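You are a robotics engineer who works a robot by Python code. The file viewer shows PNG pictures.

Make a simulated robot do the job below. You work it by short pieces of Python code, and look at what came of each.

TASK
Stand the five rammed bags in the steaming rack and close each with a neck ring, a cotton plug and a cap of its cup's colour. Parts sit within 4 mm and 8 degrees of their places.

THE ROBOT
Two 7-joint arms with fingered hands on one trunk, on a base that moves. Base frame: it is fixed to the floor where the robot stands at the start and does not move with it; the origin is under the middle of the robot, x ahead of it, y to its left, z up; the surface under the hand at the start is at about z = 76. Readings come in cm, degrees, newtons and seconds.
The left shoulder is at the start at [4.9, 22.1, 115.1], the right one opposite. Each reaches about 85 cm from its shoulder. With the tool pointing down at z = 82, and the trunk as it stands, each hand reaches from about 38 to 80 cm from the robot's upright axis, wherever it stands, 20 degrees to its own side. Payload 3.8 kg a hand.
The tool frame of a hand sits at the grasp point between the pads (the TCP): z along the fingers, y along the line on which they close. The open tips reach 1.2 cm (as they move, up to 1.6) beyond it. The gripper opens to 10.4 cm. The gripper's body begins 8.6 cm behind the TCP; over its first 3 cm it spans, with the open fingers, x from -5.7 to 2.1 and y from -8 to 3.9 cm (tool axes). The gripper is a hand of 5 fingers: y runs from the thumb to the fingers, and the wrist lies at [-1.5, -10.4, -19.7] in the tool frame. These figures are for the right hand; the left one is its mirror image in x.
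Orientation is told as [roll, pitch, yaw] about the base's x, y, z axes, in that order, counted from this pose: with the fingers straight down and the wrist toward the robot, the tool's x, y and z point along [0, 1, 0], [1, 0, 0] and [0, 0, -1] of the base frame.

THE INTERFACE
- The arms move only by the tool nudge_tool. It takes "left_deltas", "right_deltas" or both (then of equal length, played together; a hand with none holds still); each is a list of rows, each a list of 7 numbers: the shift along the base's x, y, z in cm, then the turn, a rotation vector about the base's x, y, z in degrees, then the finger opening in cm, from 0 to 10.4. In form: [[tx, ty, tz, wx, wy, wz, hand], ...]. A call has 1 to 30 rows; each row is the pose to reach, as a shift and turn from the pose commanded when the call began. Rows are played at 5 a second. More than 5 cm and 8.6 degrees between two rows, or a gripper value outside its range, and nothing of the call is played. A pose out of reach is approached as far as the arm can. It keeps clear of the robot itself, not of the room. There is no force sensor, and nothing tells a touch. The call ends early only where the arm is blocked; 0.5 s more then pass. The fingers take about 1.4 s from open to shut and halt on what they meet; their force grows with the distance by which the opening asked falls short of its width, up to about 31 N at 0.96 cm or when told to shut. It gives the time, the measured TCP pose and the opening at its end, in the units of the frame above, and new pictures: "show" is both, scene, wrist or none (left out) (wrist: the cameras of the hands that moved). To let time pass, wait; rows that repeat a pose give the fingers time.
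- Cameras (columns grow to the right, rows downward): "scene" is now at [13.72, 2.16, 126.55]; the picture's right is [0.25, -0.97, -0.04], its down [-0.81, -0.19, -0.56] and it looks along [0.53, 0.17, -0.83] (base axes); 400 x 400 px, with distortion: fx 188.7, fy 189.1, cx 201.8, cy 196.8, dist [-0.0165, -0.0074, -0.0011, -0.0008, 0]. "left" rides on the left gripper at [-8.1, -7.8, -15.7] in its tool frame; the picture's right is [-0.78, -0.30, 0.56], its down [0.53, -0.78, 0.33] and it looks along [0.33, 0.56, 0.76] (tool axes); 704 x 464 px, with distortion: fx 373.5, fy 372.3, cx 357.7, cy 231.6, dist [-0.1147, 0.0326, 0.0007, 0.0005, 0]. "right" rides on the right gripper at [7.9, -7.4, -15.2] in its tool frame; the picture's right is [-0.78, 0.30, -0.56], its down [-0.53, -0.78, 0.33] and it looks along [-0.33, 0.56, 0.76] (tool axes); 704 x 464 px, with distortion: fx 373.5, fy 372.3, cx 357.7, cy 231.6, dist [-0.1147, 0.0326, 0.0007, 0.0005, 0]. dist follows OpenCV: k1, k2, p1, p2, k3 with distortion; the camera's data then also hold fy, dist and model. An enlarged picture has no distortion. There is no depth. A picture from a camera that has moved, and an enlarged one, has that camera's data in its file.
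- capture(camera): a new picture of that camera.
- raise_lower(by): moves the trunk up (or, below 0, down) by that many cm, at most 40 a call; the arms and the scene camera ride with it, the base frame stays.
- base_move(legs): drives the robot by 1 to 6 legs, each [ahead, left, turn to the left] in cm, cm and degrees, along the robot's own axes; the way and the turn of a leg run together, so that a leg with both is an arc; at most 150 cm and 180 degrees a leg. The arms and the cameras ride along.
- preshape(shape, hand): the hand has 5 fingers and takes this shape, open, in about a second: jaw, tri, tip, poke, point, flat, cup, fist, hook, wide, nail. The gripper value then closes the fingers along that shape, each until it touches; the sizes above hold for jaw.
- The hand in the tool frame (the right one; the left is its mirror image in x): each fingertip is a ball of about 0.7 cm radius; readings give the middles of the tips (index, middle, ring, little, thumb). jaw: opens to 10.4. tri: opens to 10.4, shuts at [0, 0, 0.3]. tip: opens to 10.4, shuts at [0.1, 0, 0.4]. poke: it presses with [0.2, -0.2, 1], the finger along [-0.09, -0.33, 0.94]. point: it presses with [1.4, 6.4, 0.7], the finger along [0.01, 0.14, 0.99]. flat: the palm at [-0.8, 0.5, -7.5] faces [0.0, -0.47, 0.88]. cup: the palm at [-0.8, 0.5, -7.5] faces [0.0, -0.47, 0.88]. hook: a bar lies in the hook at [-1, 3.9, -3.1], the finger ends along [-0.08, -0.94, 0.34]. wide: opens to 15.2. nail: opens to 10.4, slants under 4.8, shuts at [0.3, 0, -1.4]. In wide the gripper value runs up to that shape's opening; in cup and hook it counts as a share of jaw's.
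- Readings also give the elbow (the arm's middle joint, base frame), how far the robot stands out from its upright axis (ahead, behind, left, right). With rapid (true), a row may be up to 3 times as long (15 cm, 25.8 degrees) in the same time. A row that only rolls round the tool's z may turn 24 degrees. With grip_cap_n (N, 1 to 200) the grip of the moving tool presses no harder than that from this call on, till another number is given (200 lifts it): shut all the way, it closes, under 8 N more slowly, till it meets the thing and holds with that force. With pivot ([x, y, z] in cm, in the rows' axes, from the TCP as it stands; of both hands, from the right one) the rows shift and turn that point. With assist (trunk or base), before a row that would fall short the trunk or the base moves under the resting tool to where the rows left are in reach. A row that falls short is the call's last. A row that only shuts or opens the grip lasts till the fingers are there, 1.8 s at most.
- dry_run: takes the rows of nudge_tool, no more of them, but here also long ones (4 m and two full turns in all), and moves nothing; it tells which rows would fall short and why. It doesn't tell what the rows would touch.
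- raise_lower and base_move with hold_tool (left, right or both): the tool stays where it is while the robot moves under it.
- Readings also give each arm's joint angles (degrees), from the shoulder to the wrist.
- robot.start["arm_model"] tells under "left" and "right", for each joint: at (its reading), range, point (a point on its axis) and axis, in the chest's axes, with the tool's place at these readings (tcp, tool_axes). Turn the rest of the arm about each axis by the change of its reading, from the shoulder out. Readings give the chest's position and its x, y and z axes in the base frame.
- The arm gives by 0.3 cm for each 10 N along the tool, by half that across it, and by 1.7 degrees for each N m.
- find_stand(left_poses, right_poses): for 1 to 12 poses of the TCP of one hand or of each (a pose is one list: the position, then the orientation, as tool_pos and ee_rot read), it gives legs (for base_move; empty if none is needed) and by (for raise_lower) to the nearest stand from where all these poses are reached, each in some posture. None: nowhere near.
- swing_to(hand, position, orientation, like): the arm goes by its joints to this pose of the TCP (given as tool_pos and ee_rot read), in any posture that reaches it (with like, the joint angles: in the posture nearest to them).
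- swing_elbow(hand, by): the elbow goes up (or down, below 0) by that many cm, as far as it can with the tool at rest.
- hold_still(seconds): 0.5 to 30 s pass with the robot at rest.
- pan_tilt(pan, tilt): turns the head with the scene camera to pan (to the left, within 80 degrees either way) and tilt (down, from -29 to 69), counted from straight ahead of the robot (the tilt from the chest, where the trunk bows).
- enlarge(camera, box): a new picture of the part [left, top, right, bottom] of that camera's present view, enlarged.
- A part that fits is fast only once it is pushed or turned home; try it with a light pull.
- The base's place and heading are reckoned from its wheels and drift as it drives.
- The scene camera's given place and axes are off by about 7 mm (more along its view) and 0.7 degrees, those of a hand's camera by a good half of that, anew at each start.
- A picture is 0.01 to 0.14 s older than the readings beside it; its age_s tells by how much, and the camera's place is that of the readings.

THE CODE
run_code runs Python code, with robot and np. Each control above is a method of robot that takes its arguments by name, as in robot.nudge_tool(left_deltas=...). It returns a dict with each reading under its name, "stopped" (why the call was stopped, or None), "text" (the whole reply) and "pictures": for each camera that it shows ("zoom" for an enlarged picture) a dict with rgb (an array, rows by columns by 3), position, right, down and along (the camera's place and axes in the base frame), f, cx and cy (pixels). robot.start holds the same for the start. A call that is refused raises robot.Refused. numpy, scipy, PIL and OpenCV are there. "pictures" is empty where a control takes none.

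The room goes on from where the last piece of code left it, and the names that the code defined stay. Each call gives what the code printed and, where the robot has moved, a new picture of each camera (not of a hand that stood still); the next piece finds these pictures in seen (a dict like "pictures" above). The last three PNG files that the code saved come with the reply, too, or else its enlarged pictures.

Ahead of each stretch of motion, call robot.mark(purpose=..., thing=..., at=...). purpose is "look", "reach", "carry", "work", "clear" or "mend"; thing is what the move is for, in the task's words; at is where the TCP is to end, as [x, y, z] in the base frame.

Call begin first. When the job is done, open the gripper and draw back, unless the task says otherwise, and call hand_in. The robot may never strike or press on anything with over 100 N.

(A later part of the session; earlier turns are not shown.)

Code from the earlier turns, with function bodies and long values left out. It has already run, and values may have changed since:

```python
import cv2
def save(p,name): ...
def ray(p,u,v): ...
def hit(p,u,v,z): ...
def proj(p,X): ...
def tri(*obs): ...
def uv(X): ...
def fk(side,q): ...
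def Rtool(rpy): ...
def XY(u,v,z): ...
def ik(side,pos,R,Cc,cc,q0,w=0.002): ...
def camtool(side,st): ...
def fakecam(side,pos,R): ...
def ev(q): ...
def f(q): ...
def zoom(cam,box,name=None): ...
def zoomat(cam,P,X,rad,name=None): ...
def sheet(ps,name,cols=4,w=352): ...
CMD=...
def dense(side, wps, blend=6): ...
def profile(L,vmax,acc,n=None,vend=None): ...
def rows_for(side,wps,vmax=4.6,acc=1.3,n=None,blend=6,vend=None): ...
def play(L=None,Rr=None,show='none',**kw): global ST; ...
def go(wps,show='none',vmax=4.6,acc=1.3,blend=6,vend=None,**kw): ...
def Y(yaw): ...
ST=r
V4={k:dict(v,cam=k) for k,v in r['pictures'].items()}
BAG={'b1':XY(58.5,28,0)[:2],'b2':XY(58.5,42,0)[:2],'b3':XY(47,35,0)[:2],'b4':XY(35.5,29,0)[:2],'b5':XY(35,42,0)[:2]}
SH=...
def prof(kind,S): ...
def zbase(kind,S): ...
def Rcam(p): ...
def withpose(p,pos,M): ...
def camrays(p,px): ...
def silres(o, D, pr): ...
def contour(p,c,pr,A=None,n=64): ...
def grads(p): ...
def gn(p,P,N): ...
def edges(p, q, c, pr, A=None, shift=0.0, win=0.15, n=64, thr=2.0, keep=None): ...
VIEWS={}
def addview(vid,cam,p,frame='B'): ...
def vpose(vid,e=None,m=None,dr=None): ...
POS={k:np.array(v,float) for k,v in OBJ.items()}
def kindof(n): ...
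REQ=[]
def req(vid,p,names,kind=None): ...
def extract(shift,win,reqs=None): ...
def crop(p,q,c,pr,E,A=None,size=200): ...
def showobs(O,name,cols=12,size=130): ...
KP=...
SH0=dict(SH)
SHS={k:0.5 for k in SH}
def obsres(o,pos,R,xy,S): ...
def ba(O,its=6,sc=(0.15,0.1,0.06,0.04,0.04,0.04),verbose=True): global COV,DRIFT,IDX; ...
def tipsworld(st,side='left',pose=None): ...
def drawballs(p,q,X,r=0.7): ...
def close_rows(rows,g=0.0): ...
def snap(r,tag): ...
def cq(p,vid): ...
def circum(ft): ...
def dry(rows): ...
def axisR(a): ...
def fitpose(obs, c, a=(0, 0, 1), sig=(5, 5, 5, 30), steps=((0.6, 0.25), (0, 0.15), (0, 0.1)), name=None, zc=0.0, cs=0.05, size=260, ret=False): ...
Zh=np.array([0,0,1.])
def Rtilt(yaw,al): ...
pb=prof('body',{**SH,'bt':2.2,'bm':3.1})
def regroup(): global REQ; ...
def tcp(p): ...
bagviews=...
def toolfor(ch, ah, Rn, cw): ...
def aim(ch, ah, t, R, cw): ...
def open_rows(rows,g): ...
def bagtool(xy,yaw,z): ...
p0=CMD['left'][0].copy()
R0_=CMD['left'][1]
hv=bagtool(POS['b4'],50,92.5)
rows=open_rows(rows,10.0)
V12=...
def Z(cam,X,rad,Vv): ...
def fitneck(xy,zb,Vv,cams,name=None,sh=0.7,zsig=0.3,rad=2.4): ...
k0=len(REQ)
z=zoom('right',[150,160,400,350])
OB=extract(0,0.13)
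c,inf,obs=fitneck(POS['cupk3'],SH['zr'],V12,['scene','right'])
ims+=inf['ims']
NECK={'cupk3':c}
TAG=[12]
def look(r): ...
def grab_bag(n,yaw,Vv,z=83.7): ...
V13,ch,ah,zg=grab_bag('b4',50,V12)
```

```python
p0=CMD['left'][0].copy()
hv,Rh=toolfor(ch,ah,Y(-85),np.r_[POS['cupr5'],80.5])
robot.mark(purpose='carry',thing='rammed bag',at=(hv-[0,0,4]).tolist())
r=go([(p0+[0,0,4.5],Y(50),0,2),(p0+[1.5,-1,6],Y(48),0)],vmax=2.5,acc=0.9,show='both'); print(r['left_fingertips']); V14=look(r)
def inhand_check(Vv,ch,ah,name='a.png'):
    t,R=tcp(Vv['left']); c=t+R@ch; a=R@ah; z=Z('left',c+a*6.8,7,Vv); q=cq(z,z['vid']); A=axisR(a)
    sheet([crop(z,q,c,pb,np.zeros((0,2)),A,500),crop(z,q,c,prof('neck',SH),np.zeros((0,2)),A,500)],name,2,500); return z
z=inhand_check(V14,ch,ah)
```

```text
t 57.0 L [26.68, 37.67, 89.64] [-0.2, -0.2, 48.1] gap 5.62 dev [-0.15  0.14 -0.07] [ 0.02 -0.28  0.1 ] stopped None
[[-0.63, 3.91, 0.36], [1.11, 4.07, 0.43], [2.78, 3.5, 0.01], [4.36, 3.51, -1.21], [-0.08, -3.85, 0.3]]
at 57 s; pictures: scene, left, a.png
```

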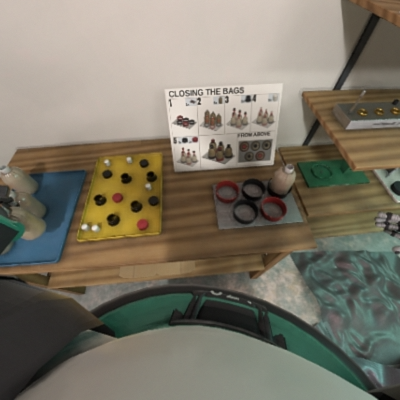

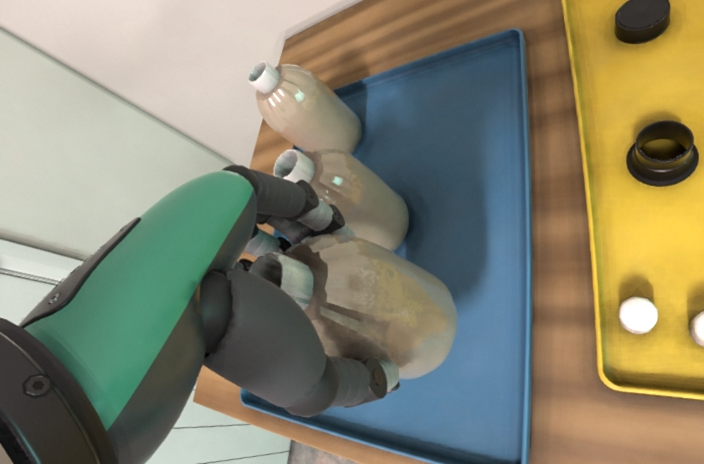

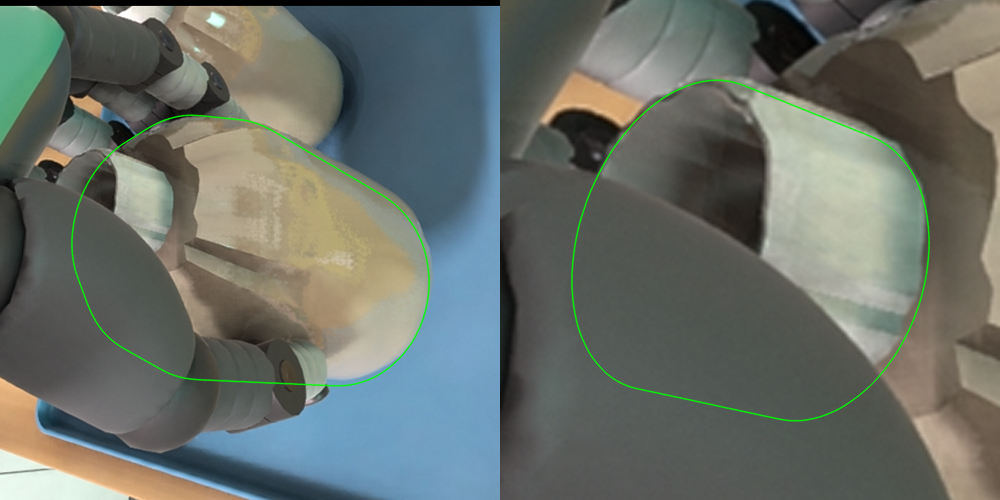

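```python
zc_=CMD['left'][0][2]
rows=rows_for('left',[([54,16,zc_+0.8],Y(5),0,30),(hv+[0,6,1.2],Y(-80),0,5),(hv,Rh,0)],vmax=4.4,acc=1.1)
if dry(rows):
    r=play(rows,show='both'); print(r['left_fingertips'],r['left_joint angles'],r['left_elbow']); V15=look(r)
    t,R=tcp(V15['left']); cp=t+R@ch; ap=R@ah
    o=bagviews(V15,cp,ap); c3,a3,inf=fitpose(o,cp,ap,sig=(0.5,0.5,0.5,3),steps=((0.4,0.3),(0,0.25),(0,0.2)),cs=0.1,name='a.png',size=450,zc=6)
    print('pred',cp,'in hand',R.T@(c3-t),R.T@a3,'axis',a3,c3,POS['cupr5']); save(V15['right'],'b.png')
```

```text
24 every row is in reach
t 62.2 L [52.4, -36.26, 87.99] [0.0, -0.2, -84.8] gap 5.61 dev [ 0.2  -0.31 -0.08] [-0.1  -0.17  0.2 ] stopped None
[[-0.63, 3.91, 0.36], [1.11, 4.07, 0.43], [2.78, 3.5, 0.01], [4.36, 3.51, -1.21], [0.01, -3.93, 0.3]] [65.9, 7.0, -81.7, 70.1, 80.7, -51.6, -29.6] [35.21, 1.94, 111.88]
pred [ 52.88 -36.27  80.42] in hand [ 0.47 -0.13  7.74] [ 0.03  0.01 -1.  ] axis [ 0.03 -0.01  1.  ] [ 52.61 -36.24  80.25] [ 52.91 -35.83]
at 62 s; pictures: scene, left, a.png, b.png
```

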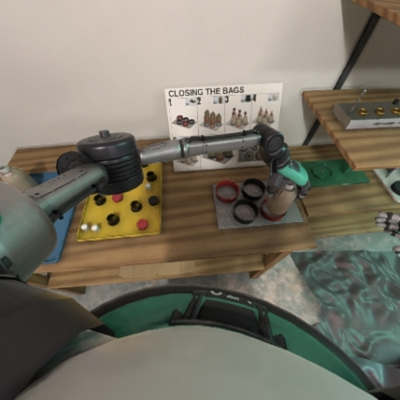

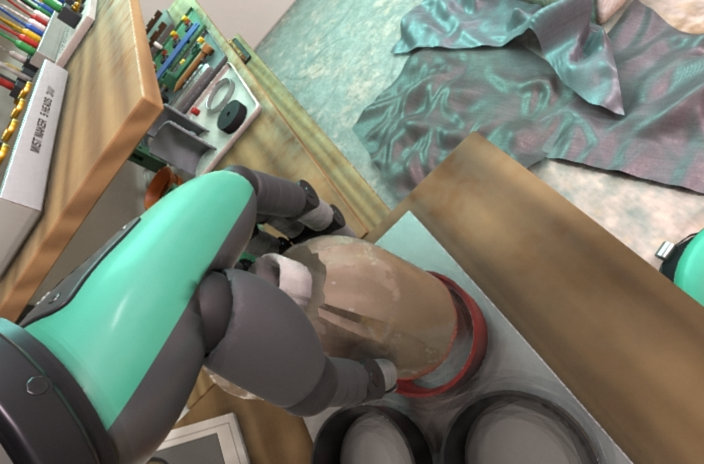

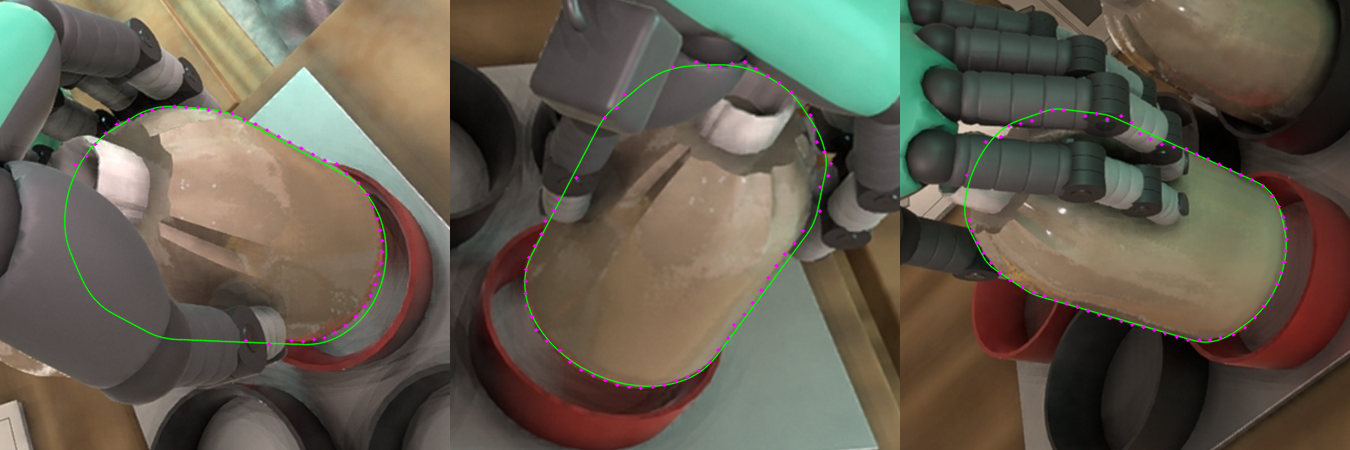

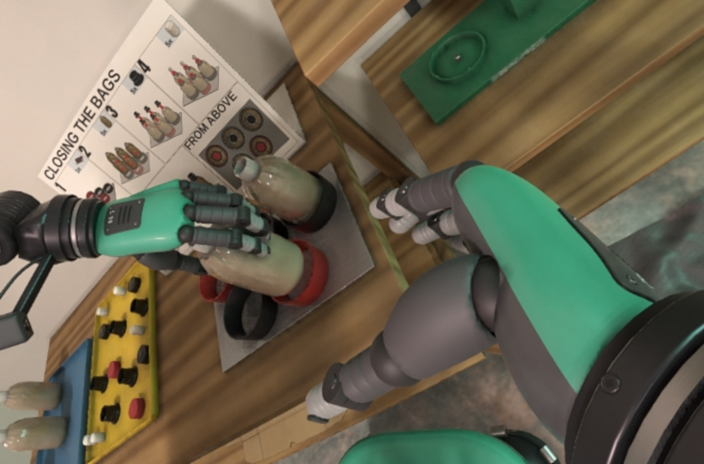

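```python
def place_bag(cup,Vv,c3,a3,ch,ah,w=0.75):
    t,R=tcp(Vv['left']); ch2=w*R.T@(c3-t)+(1-w)*ch; ah2=w*R.T@a3+(1-w)*ah; ah2/=np.linalg.norm(ah2); ch2[2]=ch[2]+0.05
    p1,R1=aim(ch2,ah2,t,R,np.r_[POS[cup],79.8]); p2,R2=aim(ch2,ah2,t,R,np.r_[POS[cup],76.35])
    robot.mark(purpose='carry',thing='rammed bag',at=p2.tolist())
    r=play(rows_for('left',[(p1,R1,0,0.4),(p2,R2,0)],vmax=1.3,acc=0.55,vend=0.25),show='both'); Vn=look(r); t,R=tcp(Vn['left']); cp=t+R@ch2; print('bottom',cp,cp[:2]-POS[cup],R@ah2)
    obs=[]
    for cam in('left','scene','right'):
        z=Z(cam,cp+[0,0,7],8,Vn); obs.append((z,cq(z,z['vid']),pb))
    sheet([crop(z,q,np.r_[POS[cup],76.4],pb,np.zeros((0,2)),size=450) for z,q,_ in obs],'a.png',3,450)
    return Vn
V16=place_bag('cupr5',V15,c3,a3,ch,ah)
```

```text
t 63.7 L [52.15, -35.73, 84.17] [1.2, -0.6, -85.2] gap 5.61 dev [-0.1  -0.24  0.14] [-0.06  0.02 -0.19] stopped None
bottom [ 52.88 -35.65  76.47] [-0.04  0.18] [0. 0. 1.]
at 64 s; pictures: scene, left, a.png
```

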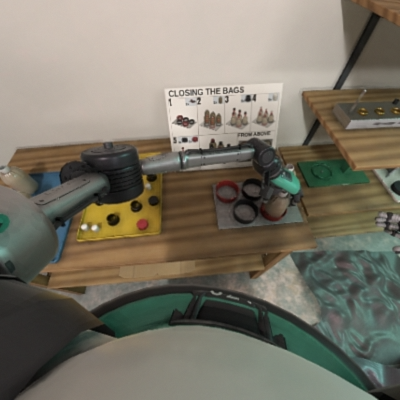

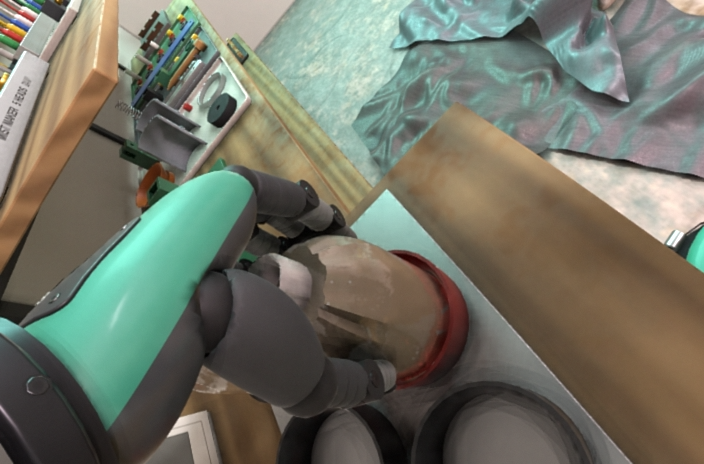

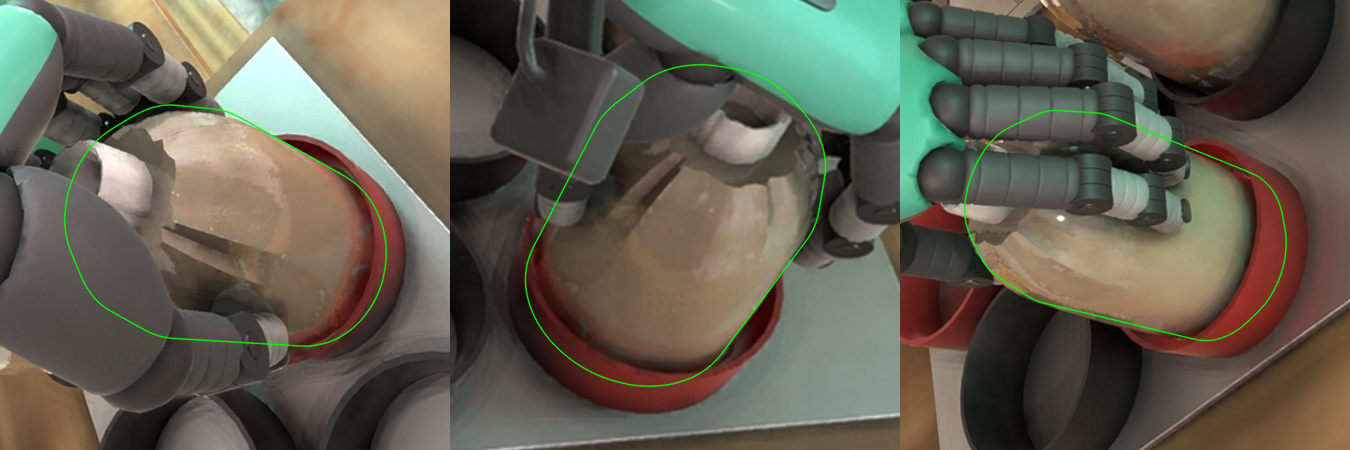

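```python
def leave_to_bag(n,yaw,via=([54,14,95],5),op=9.6):
    p0=CMD['left'][0].copy(); R0_=CMD['left'][1]; hv=bagtool(POS[n],yaw,92.3)
    g=CMD['left'][2]; CMD['left'][2]=op
    rows=rows_for('left',[(p0+[0,0,10.5],R0_,op,3),(via[0],Y(via[1]),10,30),(hv+[0,0,2],Y(yaw),10,4),(hv,Y(yaw),10)],vmax=4.8,acc=1.4); CMD['left'][2]=g
    if not dry(open_rows(rows,op)): raise RuntimeError
    robot.mark(purpose='clear',thing='rammed bag',at=(p0+[0,0,9]).tolist())
    play([[0,0,0,0,0,0,op]])
    robot.mark(purpose='reach',thing='rammed bag',at=bagtool(POS[n],yaw,83.7).tolist())
    r=play(rows,show='both'); print(r['left_joint angles'],r['left_elbow']); return look(r)
def measure_bag(n,Vv,cup):
    c,inf,obs=fitneck(POS[n],SH['zb'],Vv,['left'],zsig=0.02,sh=1.0); print(n,c,POS[n],inf['med']); POS[n]=c[:2]; ims=inf['ims']
    c,inf,obs=fitneck(POS[cup],76.4,Vv,['scene','right']); print('placed',c,c[:2]-POS[cup],inf['med']); NECK[cup]=c; sheet(ims+inf['ims'],'a.png',3,300)
V17=leave_to_bag('b3',55); measure_bag('b3',V17,'cupr5')
```

```text
25 every row is in reach
t 65.2 L [52.1, -35.74, 84.11] [1.2, -0.6, -85.2] gap 9.58 dev [-0.15 -0.25  0.08] [-0.06  0.02 -0.19] stopped None
t 70.5 L [33.83, 47.63, 92.14] [0.0, -0.2, 55.2] gap 9.75 dev [-0.07  0.02 -0.16] [ 0.16 -0.11  0.2 ] stopped None
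[55.2, 113.7, -88.4, 99.9, 56.0, -32.2, 71.5] [1.91, 29.09, 130.3]
b3 [33.6  47.66 76.27] [33.51 47.76] 0.017
placed [ 52.77 -35.78  76.41] [-0.15  0.05] 0.018
at 71 s; pictures: scene, left, a.png
```

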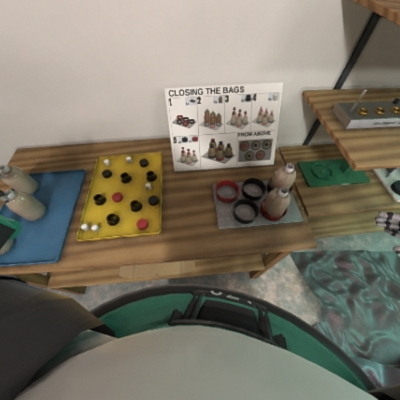

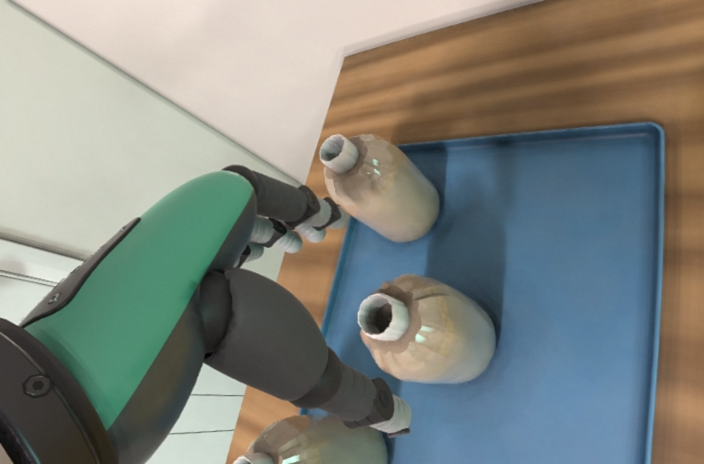

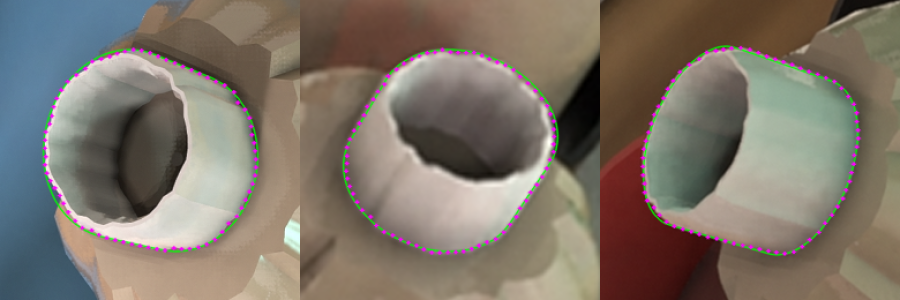

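```python
z=zoom('left',[215,390,400,464]); c,a,inf=fitpose([(z,cq(z,V17['left']['vid']),pb),(z,cq(z,V17['left']['vid']),prof('neck',SH))],np.r_[BAG['b5'],SH['zb']],sig=(2,2,0.01,0.01),steps=((1.0,0.3),(0,0.2)),cs=0.1,name='b.png'); print('b5',c); POS['b5']=c[:2]
c,inf,obs=fitneck(POS['b2'],SH['zb'],V17,['left'],zsig=0.02); print('b2',c); POS['b2']=c[:2]
def close_rows(rows,g=0.0,n=3):
    e=rows[-1].copy(); e[6]=g; return np.vstack([rows]+[e]*n)
V18,ch,ah,zg=grab_bag('b3',55,V17); print(ch,ah)
```

```text
b5 [20.15 50.64 76.27]
b2 [42.3  57.93 76.27]
t 74.4 L [33.69, 47.5, 84.09] [0.0, -0.1, 55.2] gap 6.23 dev [-0.16 -0.01  0.07] [ 0.08 -0.06  0.2 ] stopped None
[[-0.66, 4.49, 0.67], [1.2, 4.4, 0.49], [2.68, 4.07, -0.01], [4.2, 4.18, -1.19], [-0.08, -3.56, 0.28]]
tcp err [-0.18 -0.13  0.24]
[0.31 0.1  7.68] [ 0.  0. -1.]
at 74 s; pictures: scene, left, b.png, a.png
```

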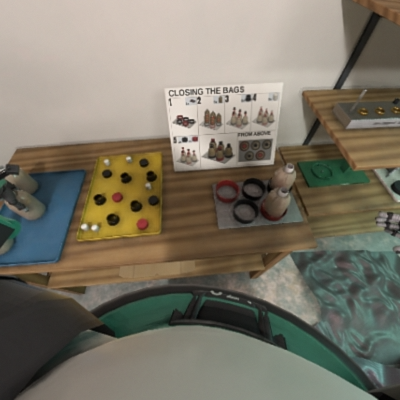

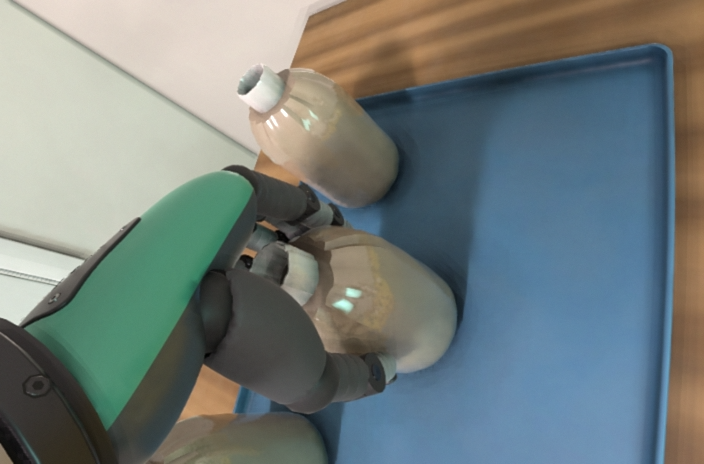

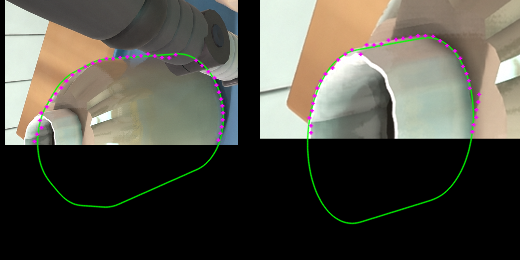

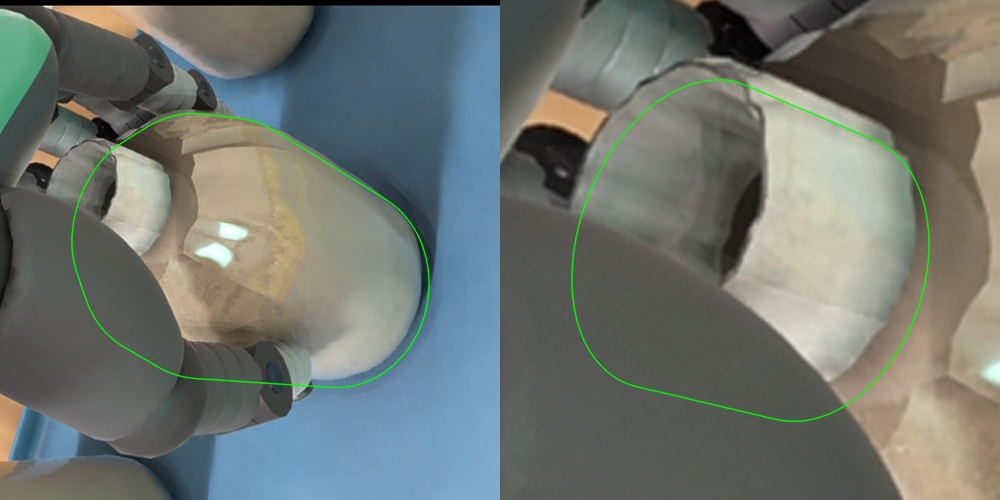

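```python
def carry_bag(cup,yaw,ch,ah,first=[2,-2],via=([54,16],12)):
    p0=CMD['left'][0].copy(); R0_=CMD['left'][1]; hv,Rh=toolfor(ch,ah,Y(yaw),np.r_[POS[cup],80.55]); hv=hv+[0,0.25,0]
    robot.mark(purpose='carry',thing='rammed bag',at=(hv-[0,0,4]).tolist())
    rows=rows_for('left',[(p0+[0,0,6.3],R0_,0,4),([*via[0],p0[2]+6.8],Y(via[1]),0,30),(hv+[-1,6,1.2],Rh,0,5),(hv,Rh,0)],vmax=4.4,acc=1.1)
    if not dry(rows): raise RuntimeError
    r=play(rows,show='both'); print(r['left_fingertips'],r['left_joint angles'],r['left_elbow']); Vv=look(r)
    t,R=tcp(Vv['left']); cp=t+R@ch; ap=R@ah
    o=bagviews(Vv,cp,ap); o.append((o[0][0],o[0][1],prof('neck',SH))); c3,a3,inf=fitpose(o,cp,ap,sig=(0.5,0.5,0.3,3),steps=((0.4,0.3),(0,0.2),(0,0.15)),cs=0.08,name='a.png',size=380,zc=6)
    print('pred',cp,'in hand',R.T@(c3-t),R.T@a3,'axis',a3,c3,POS[cup]); return Vv,c3,a3
ch=np.array([0.35,0.4,7.62])
V19,c3,a3=carry_bag('cupk2',-15,ch,ah)
```

```text
24 every row is in reach
t 79.8 L [59.33, -28.32, 88.36] [0.0, -0.2, -14.9] gap 6.15 dev [-0.09  0.03  0.19] [-0.15 -0.1   0.1 ] stopped None
[[-0.66, 4.49, 0.67], [1.1, 4.58, 0.35], [2.68, 4.07, -0.01], [4.2, 4.18, -1.19], [0.06, -3.41, 0.25]] [67.4, 13.4, -85.7, 82.1, 32.9, -64.7, 62.6] [35.29, 4.87, 112.09]
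pred [ 59.95 -28.14  80.58] in hand [0.1  0.53 7.76] [ 0.05 -0.   -1.  ] axis [0.01 0.04 1.  ] [ 60.01 -28.42  80.44] [ 59.91 -28.35]
at 80 s; pictures: scene, left, a.png
```

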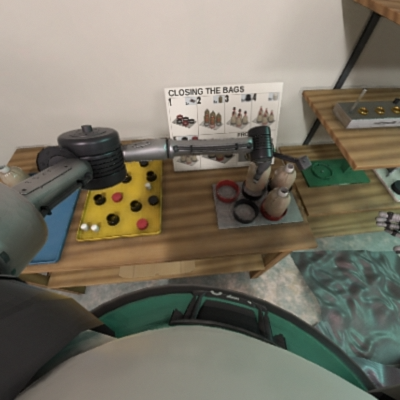

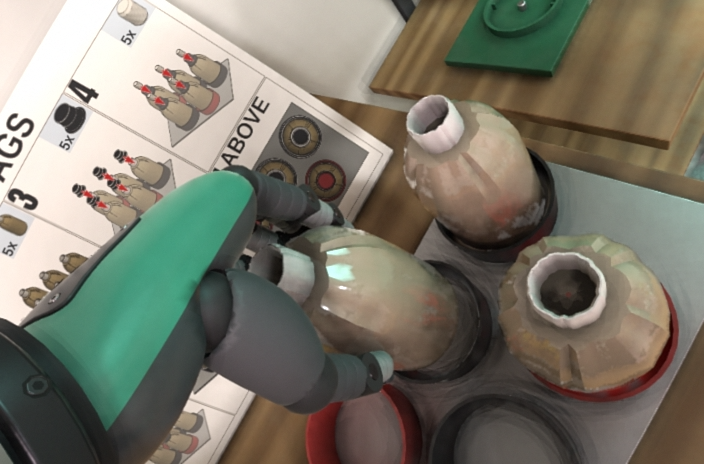

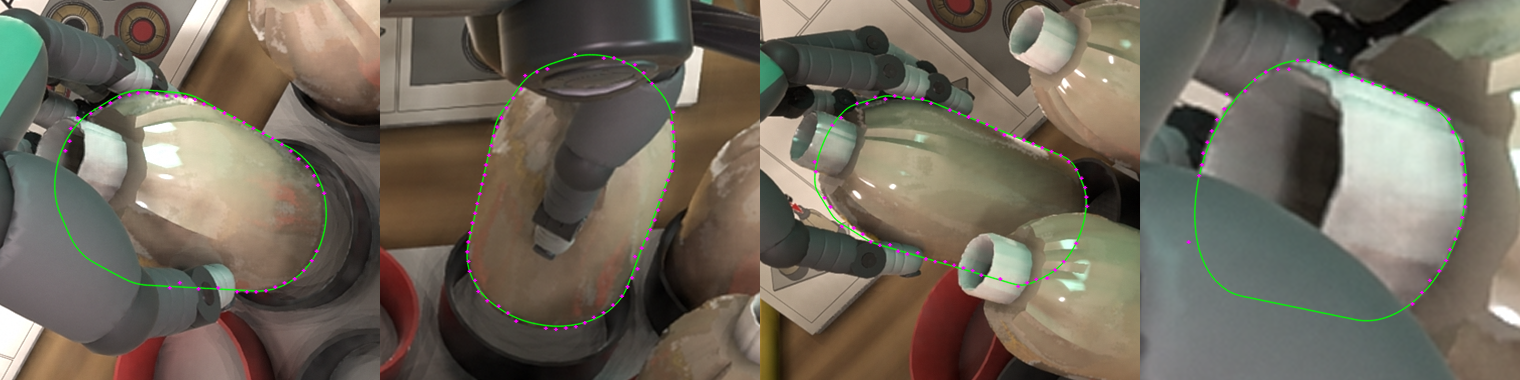

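```python
_prof=prof
def prof(kind,S): return _prof('neck' if kind=='neckR' else kind,S)
def zbase(kind,S): return S['zr'] if kind=='cup' else S['zq'] if kind=='neckR' else S['zb'] if kind in('neck','ntop','body') else S['zt']
SH['zq']=76.4; SH0['zq']=76.4; SHS['zq']=0.5; KP['neckR']=['zq','nr','n0','n1']
def reqneck(Vv,cams,cupsl):
    for cup in cupsl:
        POS.setdefault('n'+cup,NECK[cup][:2].copy())
        for cam in cams:
            z=Z(cam,np.r_[POS['n'+cup],88.7],2.4,Vv)
            if z is not None: req(z['vid'],z,['n'+cup],'neckR')
k0=len(REQ); reqneck(V19,['left','right','scene'],['cupk3','cupr5'])
V20=place_bag('cupk2',V19,c3,a3,ch,ah,w=0.85)
```

```text
t 81.2 L [59.23, -28.7, 84.18] [2.1, 0.0, -15.0] gap 6.19 dev [-0.05 -0.09  0.2 ] [-0.19 -0.13 -0.  ] stopped None
bottom [ 59.76 -28.45  76.42] [-0.14 -0.1 ] [0. 0. 1.]
at 81 s; pictures: scene, left, a.png
```

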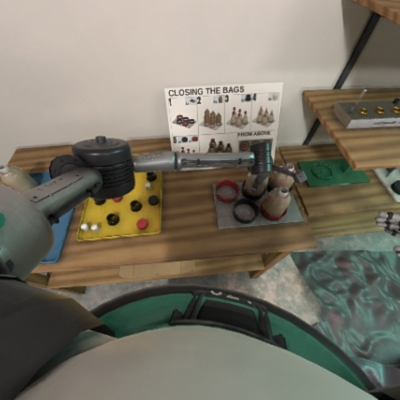

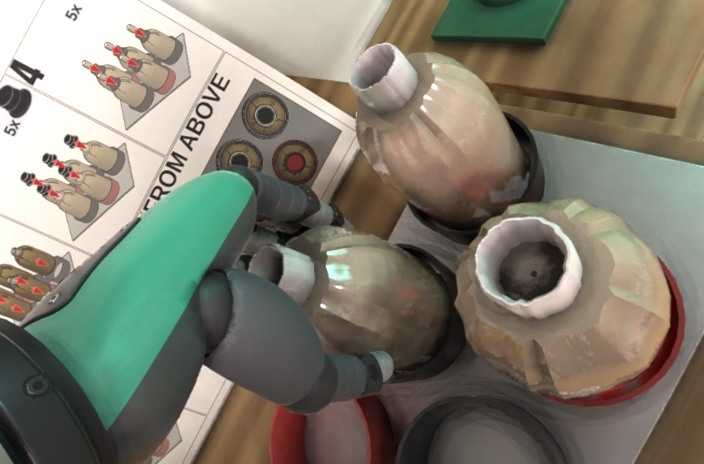

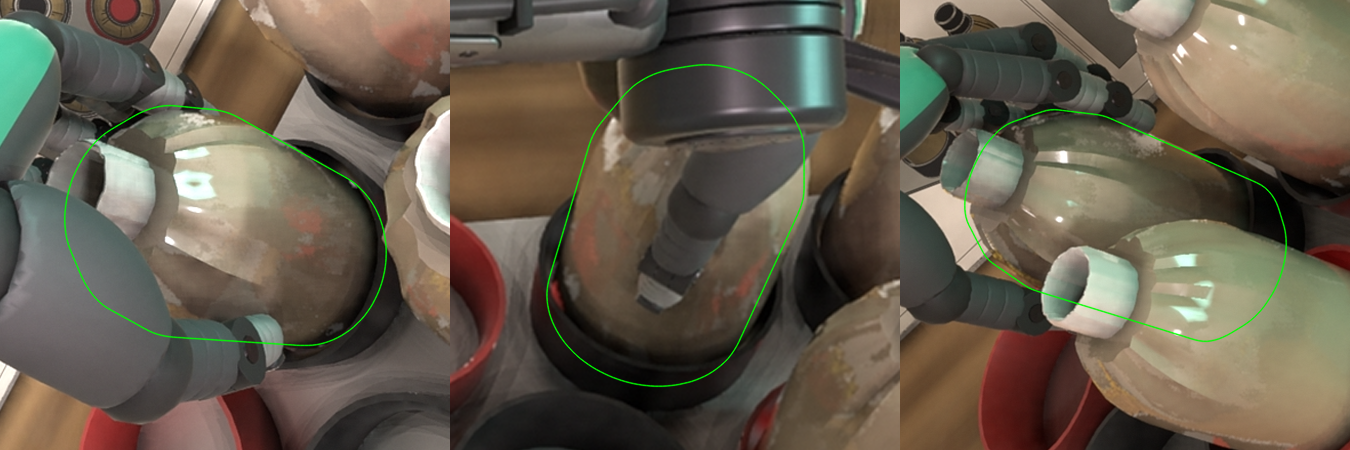

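```python
reqneck(V20,['left','right','scene'],['cupk3','cupr5'])
c,inf,obs=fitneck(POS['cupk2'],76.4,V20,['left','right'],name='b.png'); print(c,c[:2]-POS['cupk2'])
if np.linalg.norm(c[:2]-POS['cupk2'])<0.3:
    V21=leave_to_bag('b5',70,via=([54,18,95],20)); measure_bag('b5',V21,'cupk2')
```

```text
[ 59.91 -28.39  76.32] [ 0.   -0.03]
26 every row is in reach
t 82.9 L [59.26, -28.67, 84.08] [2.3, 0.1, -14.8] gap 9.59 dev [-0.02 -0.06  0.1 ] [ 0.03 -0.08  0.2 ] stopped None
t 88.3 L [20.64, 50.76, 92.19] [-0.2, -0.1, 69.8] gap 9.65 dev [ 0.08  0.17 -0.11] [ 0.03 -0.22 -0.2 ] stopped None
[58.1, 127.8, -100.5, 104.5, 51.7, -28.0, 81.9] [-4.16, 25.94, 133.12]
b5 [20.   50.74 76.27] [20.15 50.64] 0.014
placed [ 59.83 -28.55  76.41] [-0.08 -0.2 ] 0.018
at 88 s; pictures: scene, left, b.png, a.png
```

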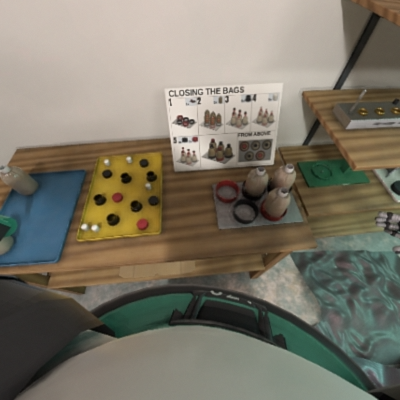

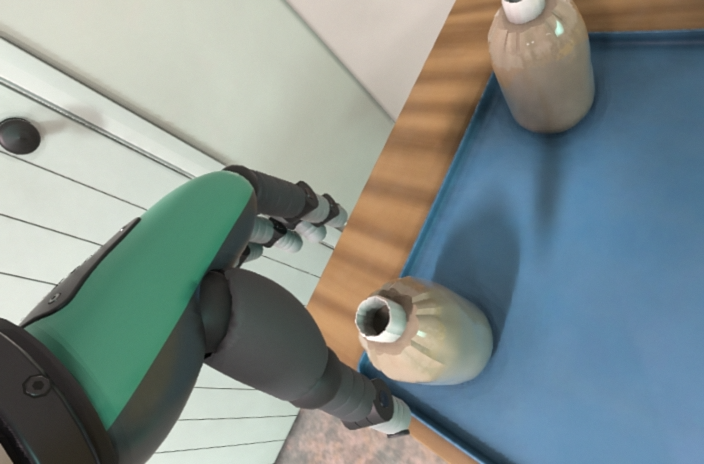

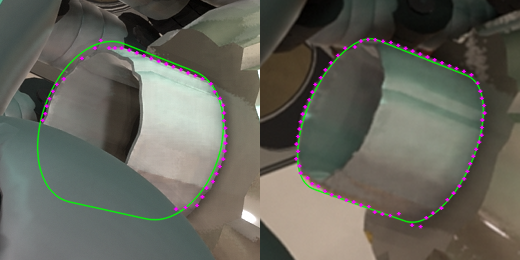

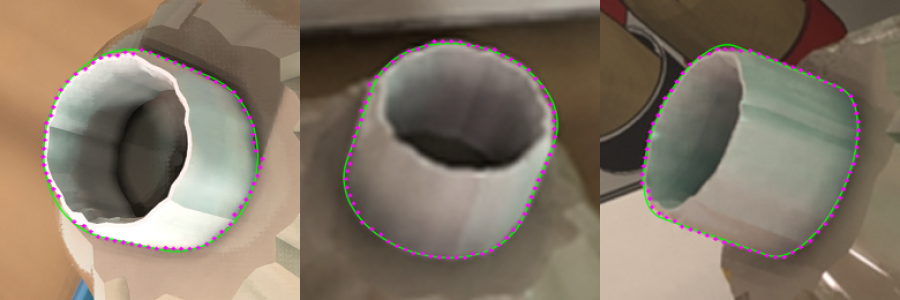

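```python
V22,ch,ah,zg=grab_bag('b5',70,V21); print(ch,ah)
ft=np.array(ST['left_fingertips'])
assert 7.2<ft[0,1]-ft[4,1]<8.8
ch[1]=(ft[0,1]+ft[4,1])/2
V23,c3,a3=carry_bag('cupk4',26,ch,ah,via=([54,20],35))
```

```text
t 92.1 L [20.19, 50.39, 83.87] [-0.1, -0.1, 69.8] gap 5.84 dev [-0.11 -0.22  0.06] [ 0.06 -0.13 -0.2 ] stopped None
[[-0.67, 4.2, 0.42], [1.24, 4.35, 0.34], [2.75, 3.82, 0.08], [4.13, 3.81, -1.18], [-0.06, -3.53, 0.38]]
tcp err [ 0.03 -0.29  0.12]
[0.53 0.13 7.55] [-0.  0. -1.]
26 every row is in reach
t 97.7 L [49.69, -26.96, 88.11] [0.3, -0.3, 26.1] gap 5.61 dev [-0.07 -0.22  0.01] [0.32 0.08 0.1 ] stopped None
[[-0.6, 4.16, 0.38], [1.04, 4.2, 0.43], [2.81, 3.64, 0.13], [4.13, 3.81, -1.18], [0.0, -3.68, 0.27]] [67.3, 7.6, -92.9, 93.0, 29.8, -100.0, 111.1] [35.48, 2.0, 111.57]
pred [ 49.88 -26.16  80.51] in hand [0.15 0.26 7.51] [ 0.03 -0.01 -1.  ] axis [-0.02  0.02  1.  ] [ 49.98 -26.54  80.54] [ 49.85 -26.35]
at 98 s; pictures: scene, left, a.png
```

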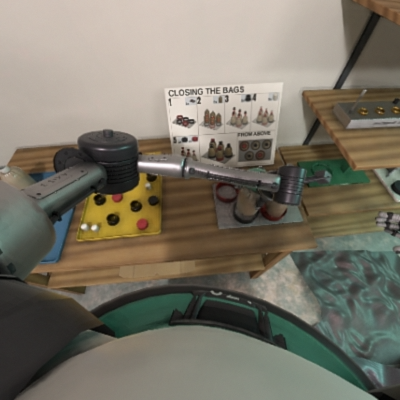

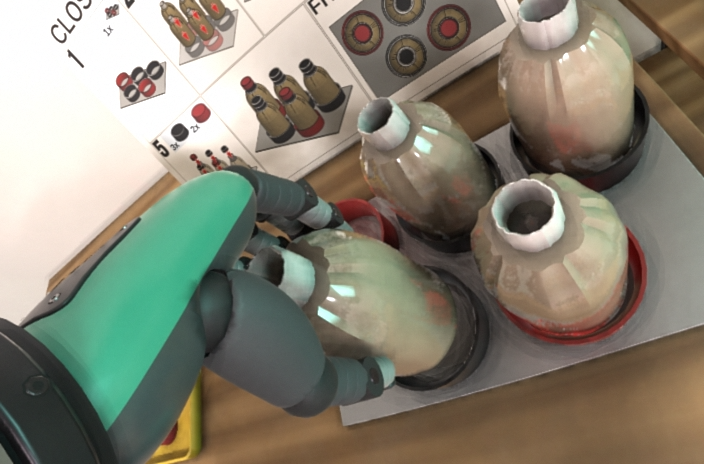

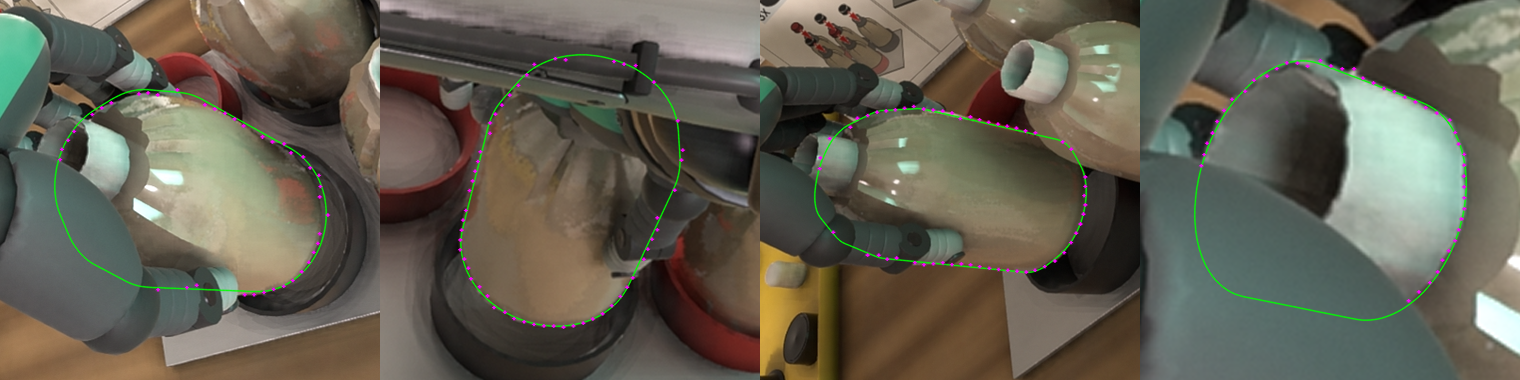

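```python
reqneck(V23,['left','right'],['cupr5','cupk2']); reqneck(V23,['right'],['cupk3'])
V24=place_bag('cupk4',V23,c3,a3,ch,ah,w=0.9)
c,inf,obs=fitneck(POS['cupk4'],76.4,V24,['left','right'],name='b.png'); print(c,c[:2]-POS['cupk4'])
```

```text
t 99.2 L [49.79, -26.8, 84.02] [1.5, 0.0, 26.1] gap 5.61 dev [ 0.03 -0.1   0.03] [ 0.34 -0.11  0.1 ] stopped None
bottom [ 49.88 -26.39  76.48] [ 0.03 -0.04] [-0. -0.  1.]
[ 49.92 -26.19  76.38] [0.07 0.16]
at 99 s; pictures: scene, left, a.png, b.png
```

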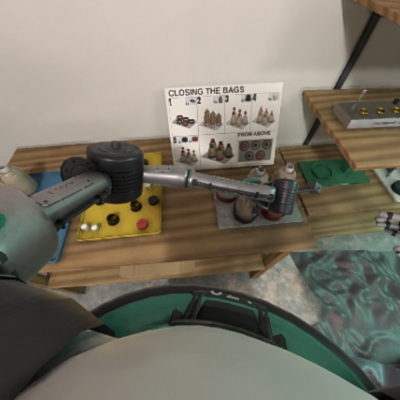

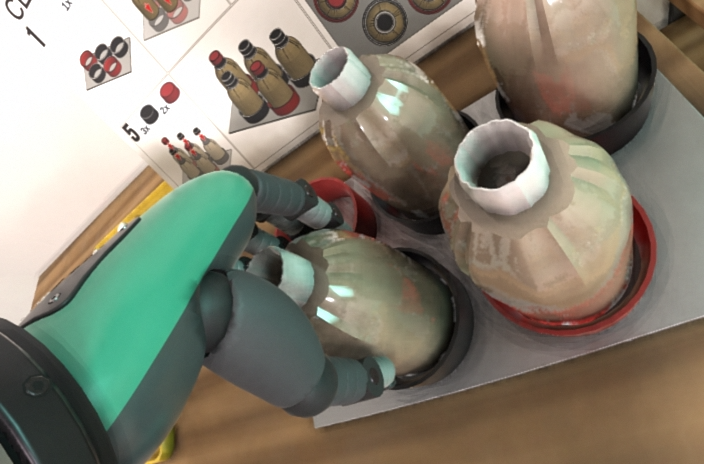

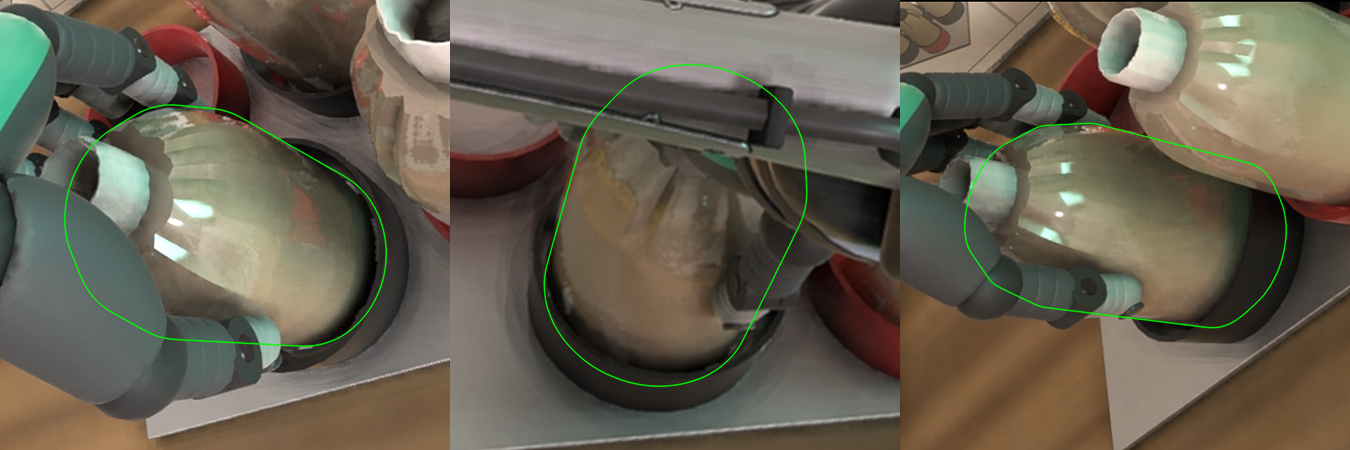

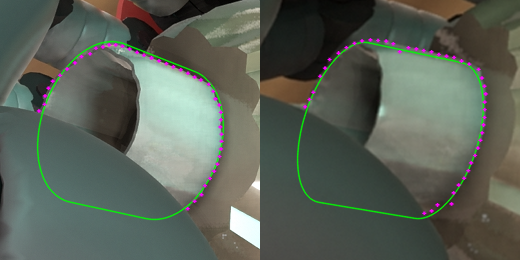

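```python
V25=leave_to_bag('b2',58,via=([52,14,95],35),op=9.4); measure_bag('b2',V25,'cupk4')
```

```text
25 every row is in reach
t 100.9 L [49.71, -26.84, 83.95] [1.5, 0.0, 26.1] gap 9.29 dev [-0.05 -0.14 -0.04] [ 0.34 -0.11  0.1 ] stopped None
t 106.1 L [42.61, 57.61, 92.18] [0.0, 0.2, 58.0] gap 9.72 dev [-0.08 -0.19 -0.12] [-0.17  0.11 -0.  ] stopped None
[60.6, 89.5, -81.5, 58.9, 78.7, -37.8, 39.6] [11.65, 30.36, 122.88]
b2 [42.34 58.08 76.27] [42.3  57.93] 0.02
placed [ 49.83 -26.31  76.43] [-0.02  0.03] 0.023
at 106 s; pictures: scene, left, a.png
```

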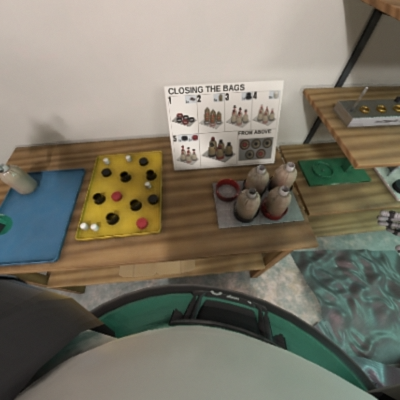

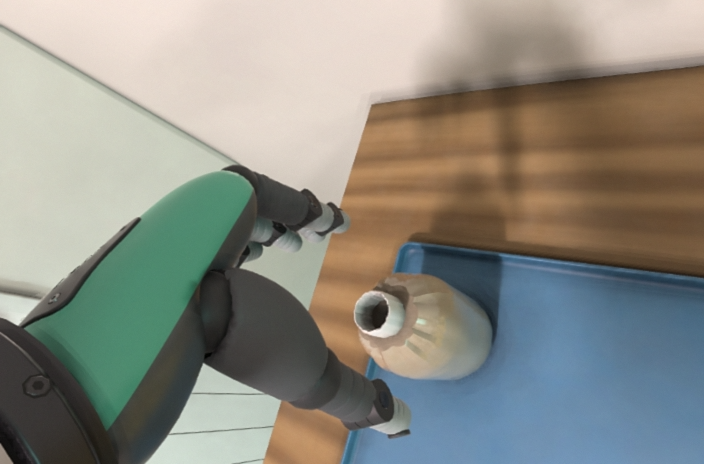

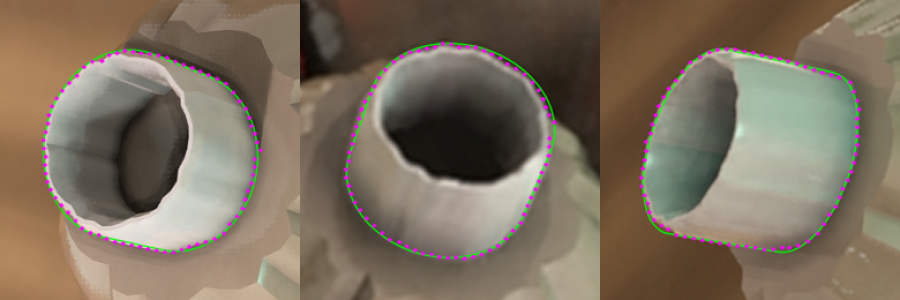

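```python
seq=[('V4',V4),('V12',V12),('V15',V15),('V17',V17),('V18',V18),('V19',V19),('V20',V20),('V21',V21),('V22',V22),('V23',V23),('V24',V24),('V25',V25)]
def shiftof(a,b,box):
    x0,y0,x1,y1=box; A=cv2.cvtColor(np.asarray(a).astype(np.uint8),cv2.COLOR_RGB2GRAY); B=cv2.cvtColor(np.asarray(b).astype(np.uint8),cv2.COLOR_RGB2GRAY)
    m=cv2.matchTemplate(B[y0-8:y1+8,x0-8:x1+8],A[y0:y1,x0:x1],cv2.TM_CCOEFF_NORMED); j,i=np.unravel_index(m.argmax(),m.shape); return i-8,j-8,round(float(m.max()),2)
for n,Vv in seq: print(n,shiftof(V4['scene']['rgb'],Vv['scene']['rgb'],(160,80,215,104)),shiftof(V4['scene']['rgb'],Vv['scene']['rgb'],(235,78,290,100)),shiftof(V4['scene']['rgb'],Vv['scene']['rgb'],(330,100,390,130)),Vv['scene']['position'])
sheet([V12['right'],V21['right'],V23['right'],V25['right']],'a.png',2,704)
```

```text
V4 (np.int64(0), np.int64(0), 1.0) (np.int64(0), np.int64(0), 1.0) (np.int64(0), np.int64(0), 1.0) [ 16.17 -19.37 136.06]
V12 (np.int64(0), np.int64(1), 0.93) (np.int64(0), np.int64(1), 0.98) (np.int64(0), np.int64(1), 0.97) [ 16.14 -19.34 136.22]
V15 (np.int64(0), np.int64(0), 0.95) (np.int64(0), np.int64(0), 0.99) (np.int64(0), np.int64(0), 0.98) [ 16.19 -19.4  136.12]
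V17 (np.int64(0), np.int64(0), 0.99) (np.int64(0), np.int64(0), 0.99) (np.int64(0), np.int64(0), 0.99) [ 16.16 -19.38 136.03]
V18 (np.int64(0), np.int64(0), 0.99) (np.int64(0), np.int64(0), 0.99) (np.int64(0), np.int64(0), 0.99) [ 16.18 -19.34 136.03]
V19 (np.int64(0), np.int64(0), 0.94) (np.int64(0), np.int64(0), 0.97) (np.int64(0), np.int64(0), 0.97) [ 16.23 -19.39 135.98]
V20 (np.int64(0), np.int64(0), 0.95) (np.int64(0), np.int64(0), 0.98) (np.int64(0), np.int64(0), 0.97) [ 16.16 -19.39 135.99]
V21 (np.int64(0), np.int64(0), 0.97) (np.int64(0), np.int64(0), 0.99) (np.int64(0), np.int64(0), 0.98) [ 16.14 -19.35 136.11]
V22 (np.int64(0), np.int64(0), 0.97) (np.int64(0), np.int64(0), 0.99) (np.int64(0), np.int64(0), 0.98) [ 16.15 -19.36 136.11]
V23 (np.int64(0), np.int64(0), 0.98) (np.int64(0), np.int64(0), 0.99) (np.int64(0), np.int64(0), 0.98) [ 16.21 -19.41 136.02]
V24 (np.int64(0), np.int64(0), 0.98) (np.int64(0), np.int64(0), 0.99) (np.int64(0), np.int64(0), 0.98) [ 16.19 -19.39 136.02]
V25 (np.int64(0), np.int64(-2), 0.95) (np.int64(0), np.int64(-2), 0.96) (np.int64(2), np.int64(-2), 0.98) [ 16.33 -19.36 135.52]
at 106 s; pictures: a.png
```

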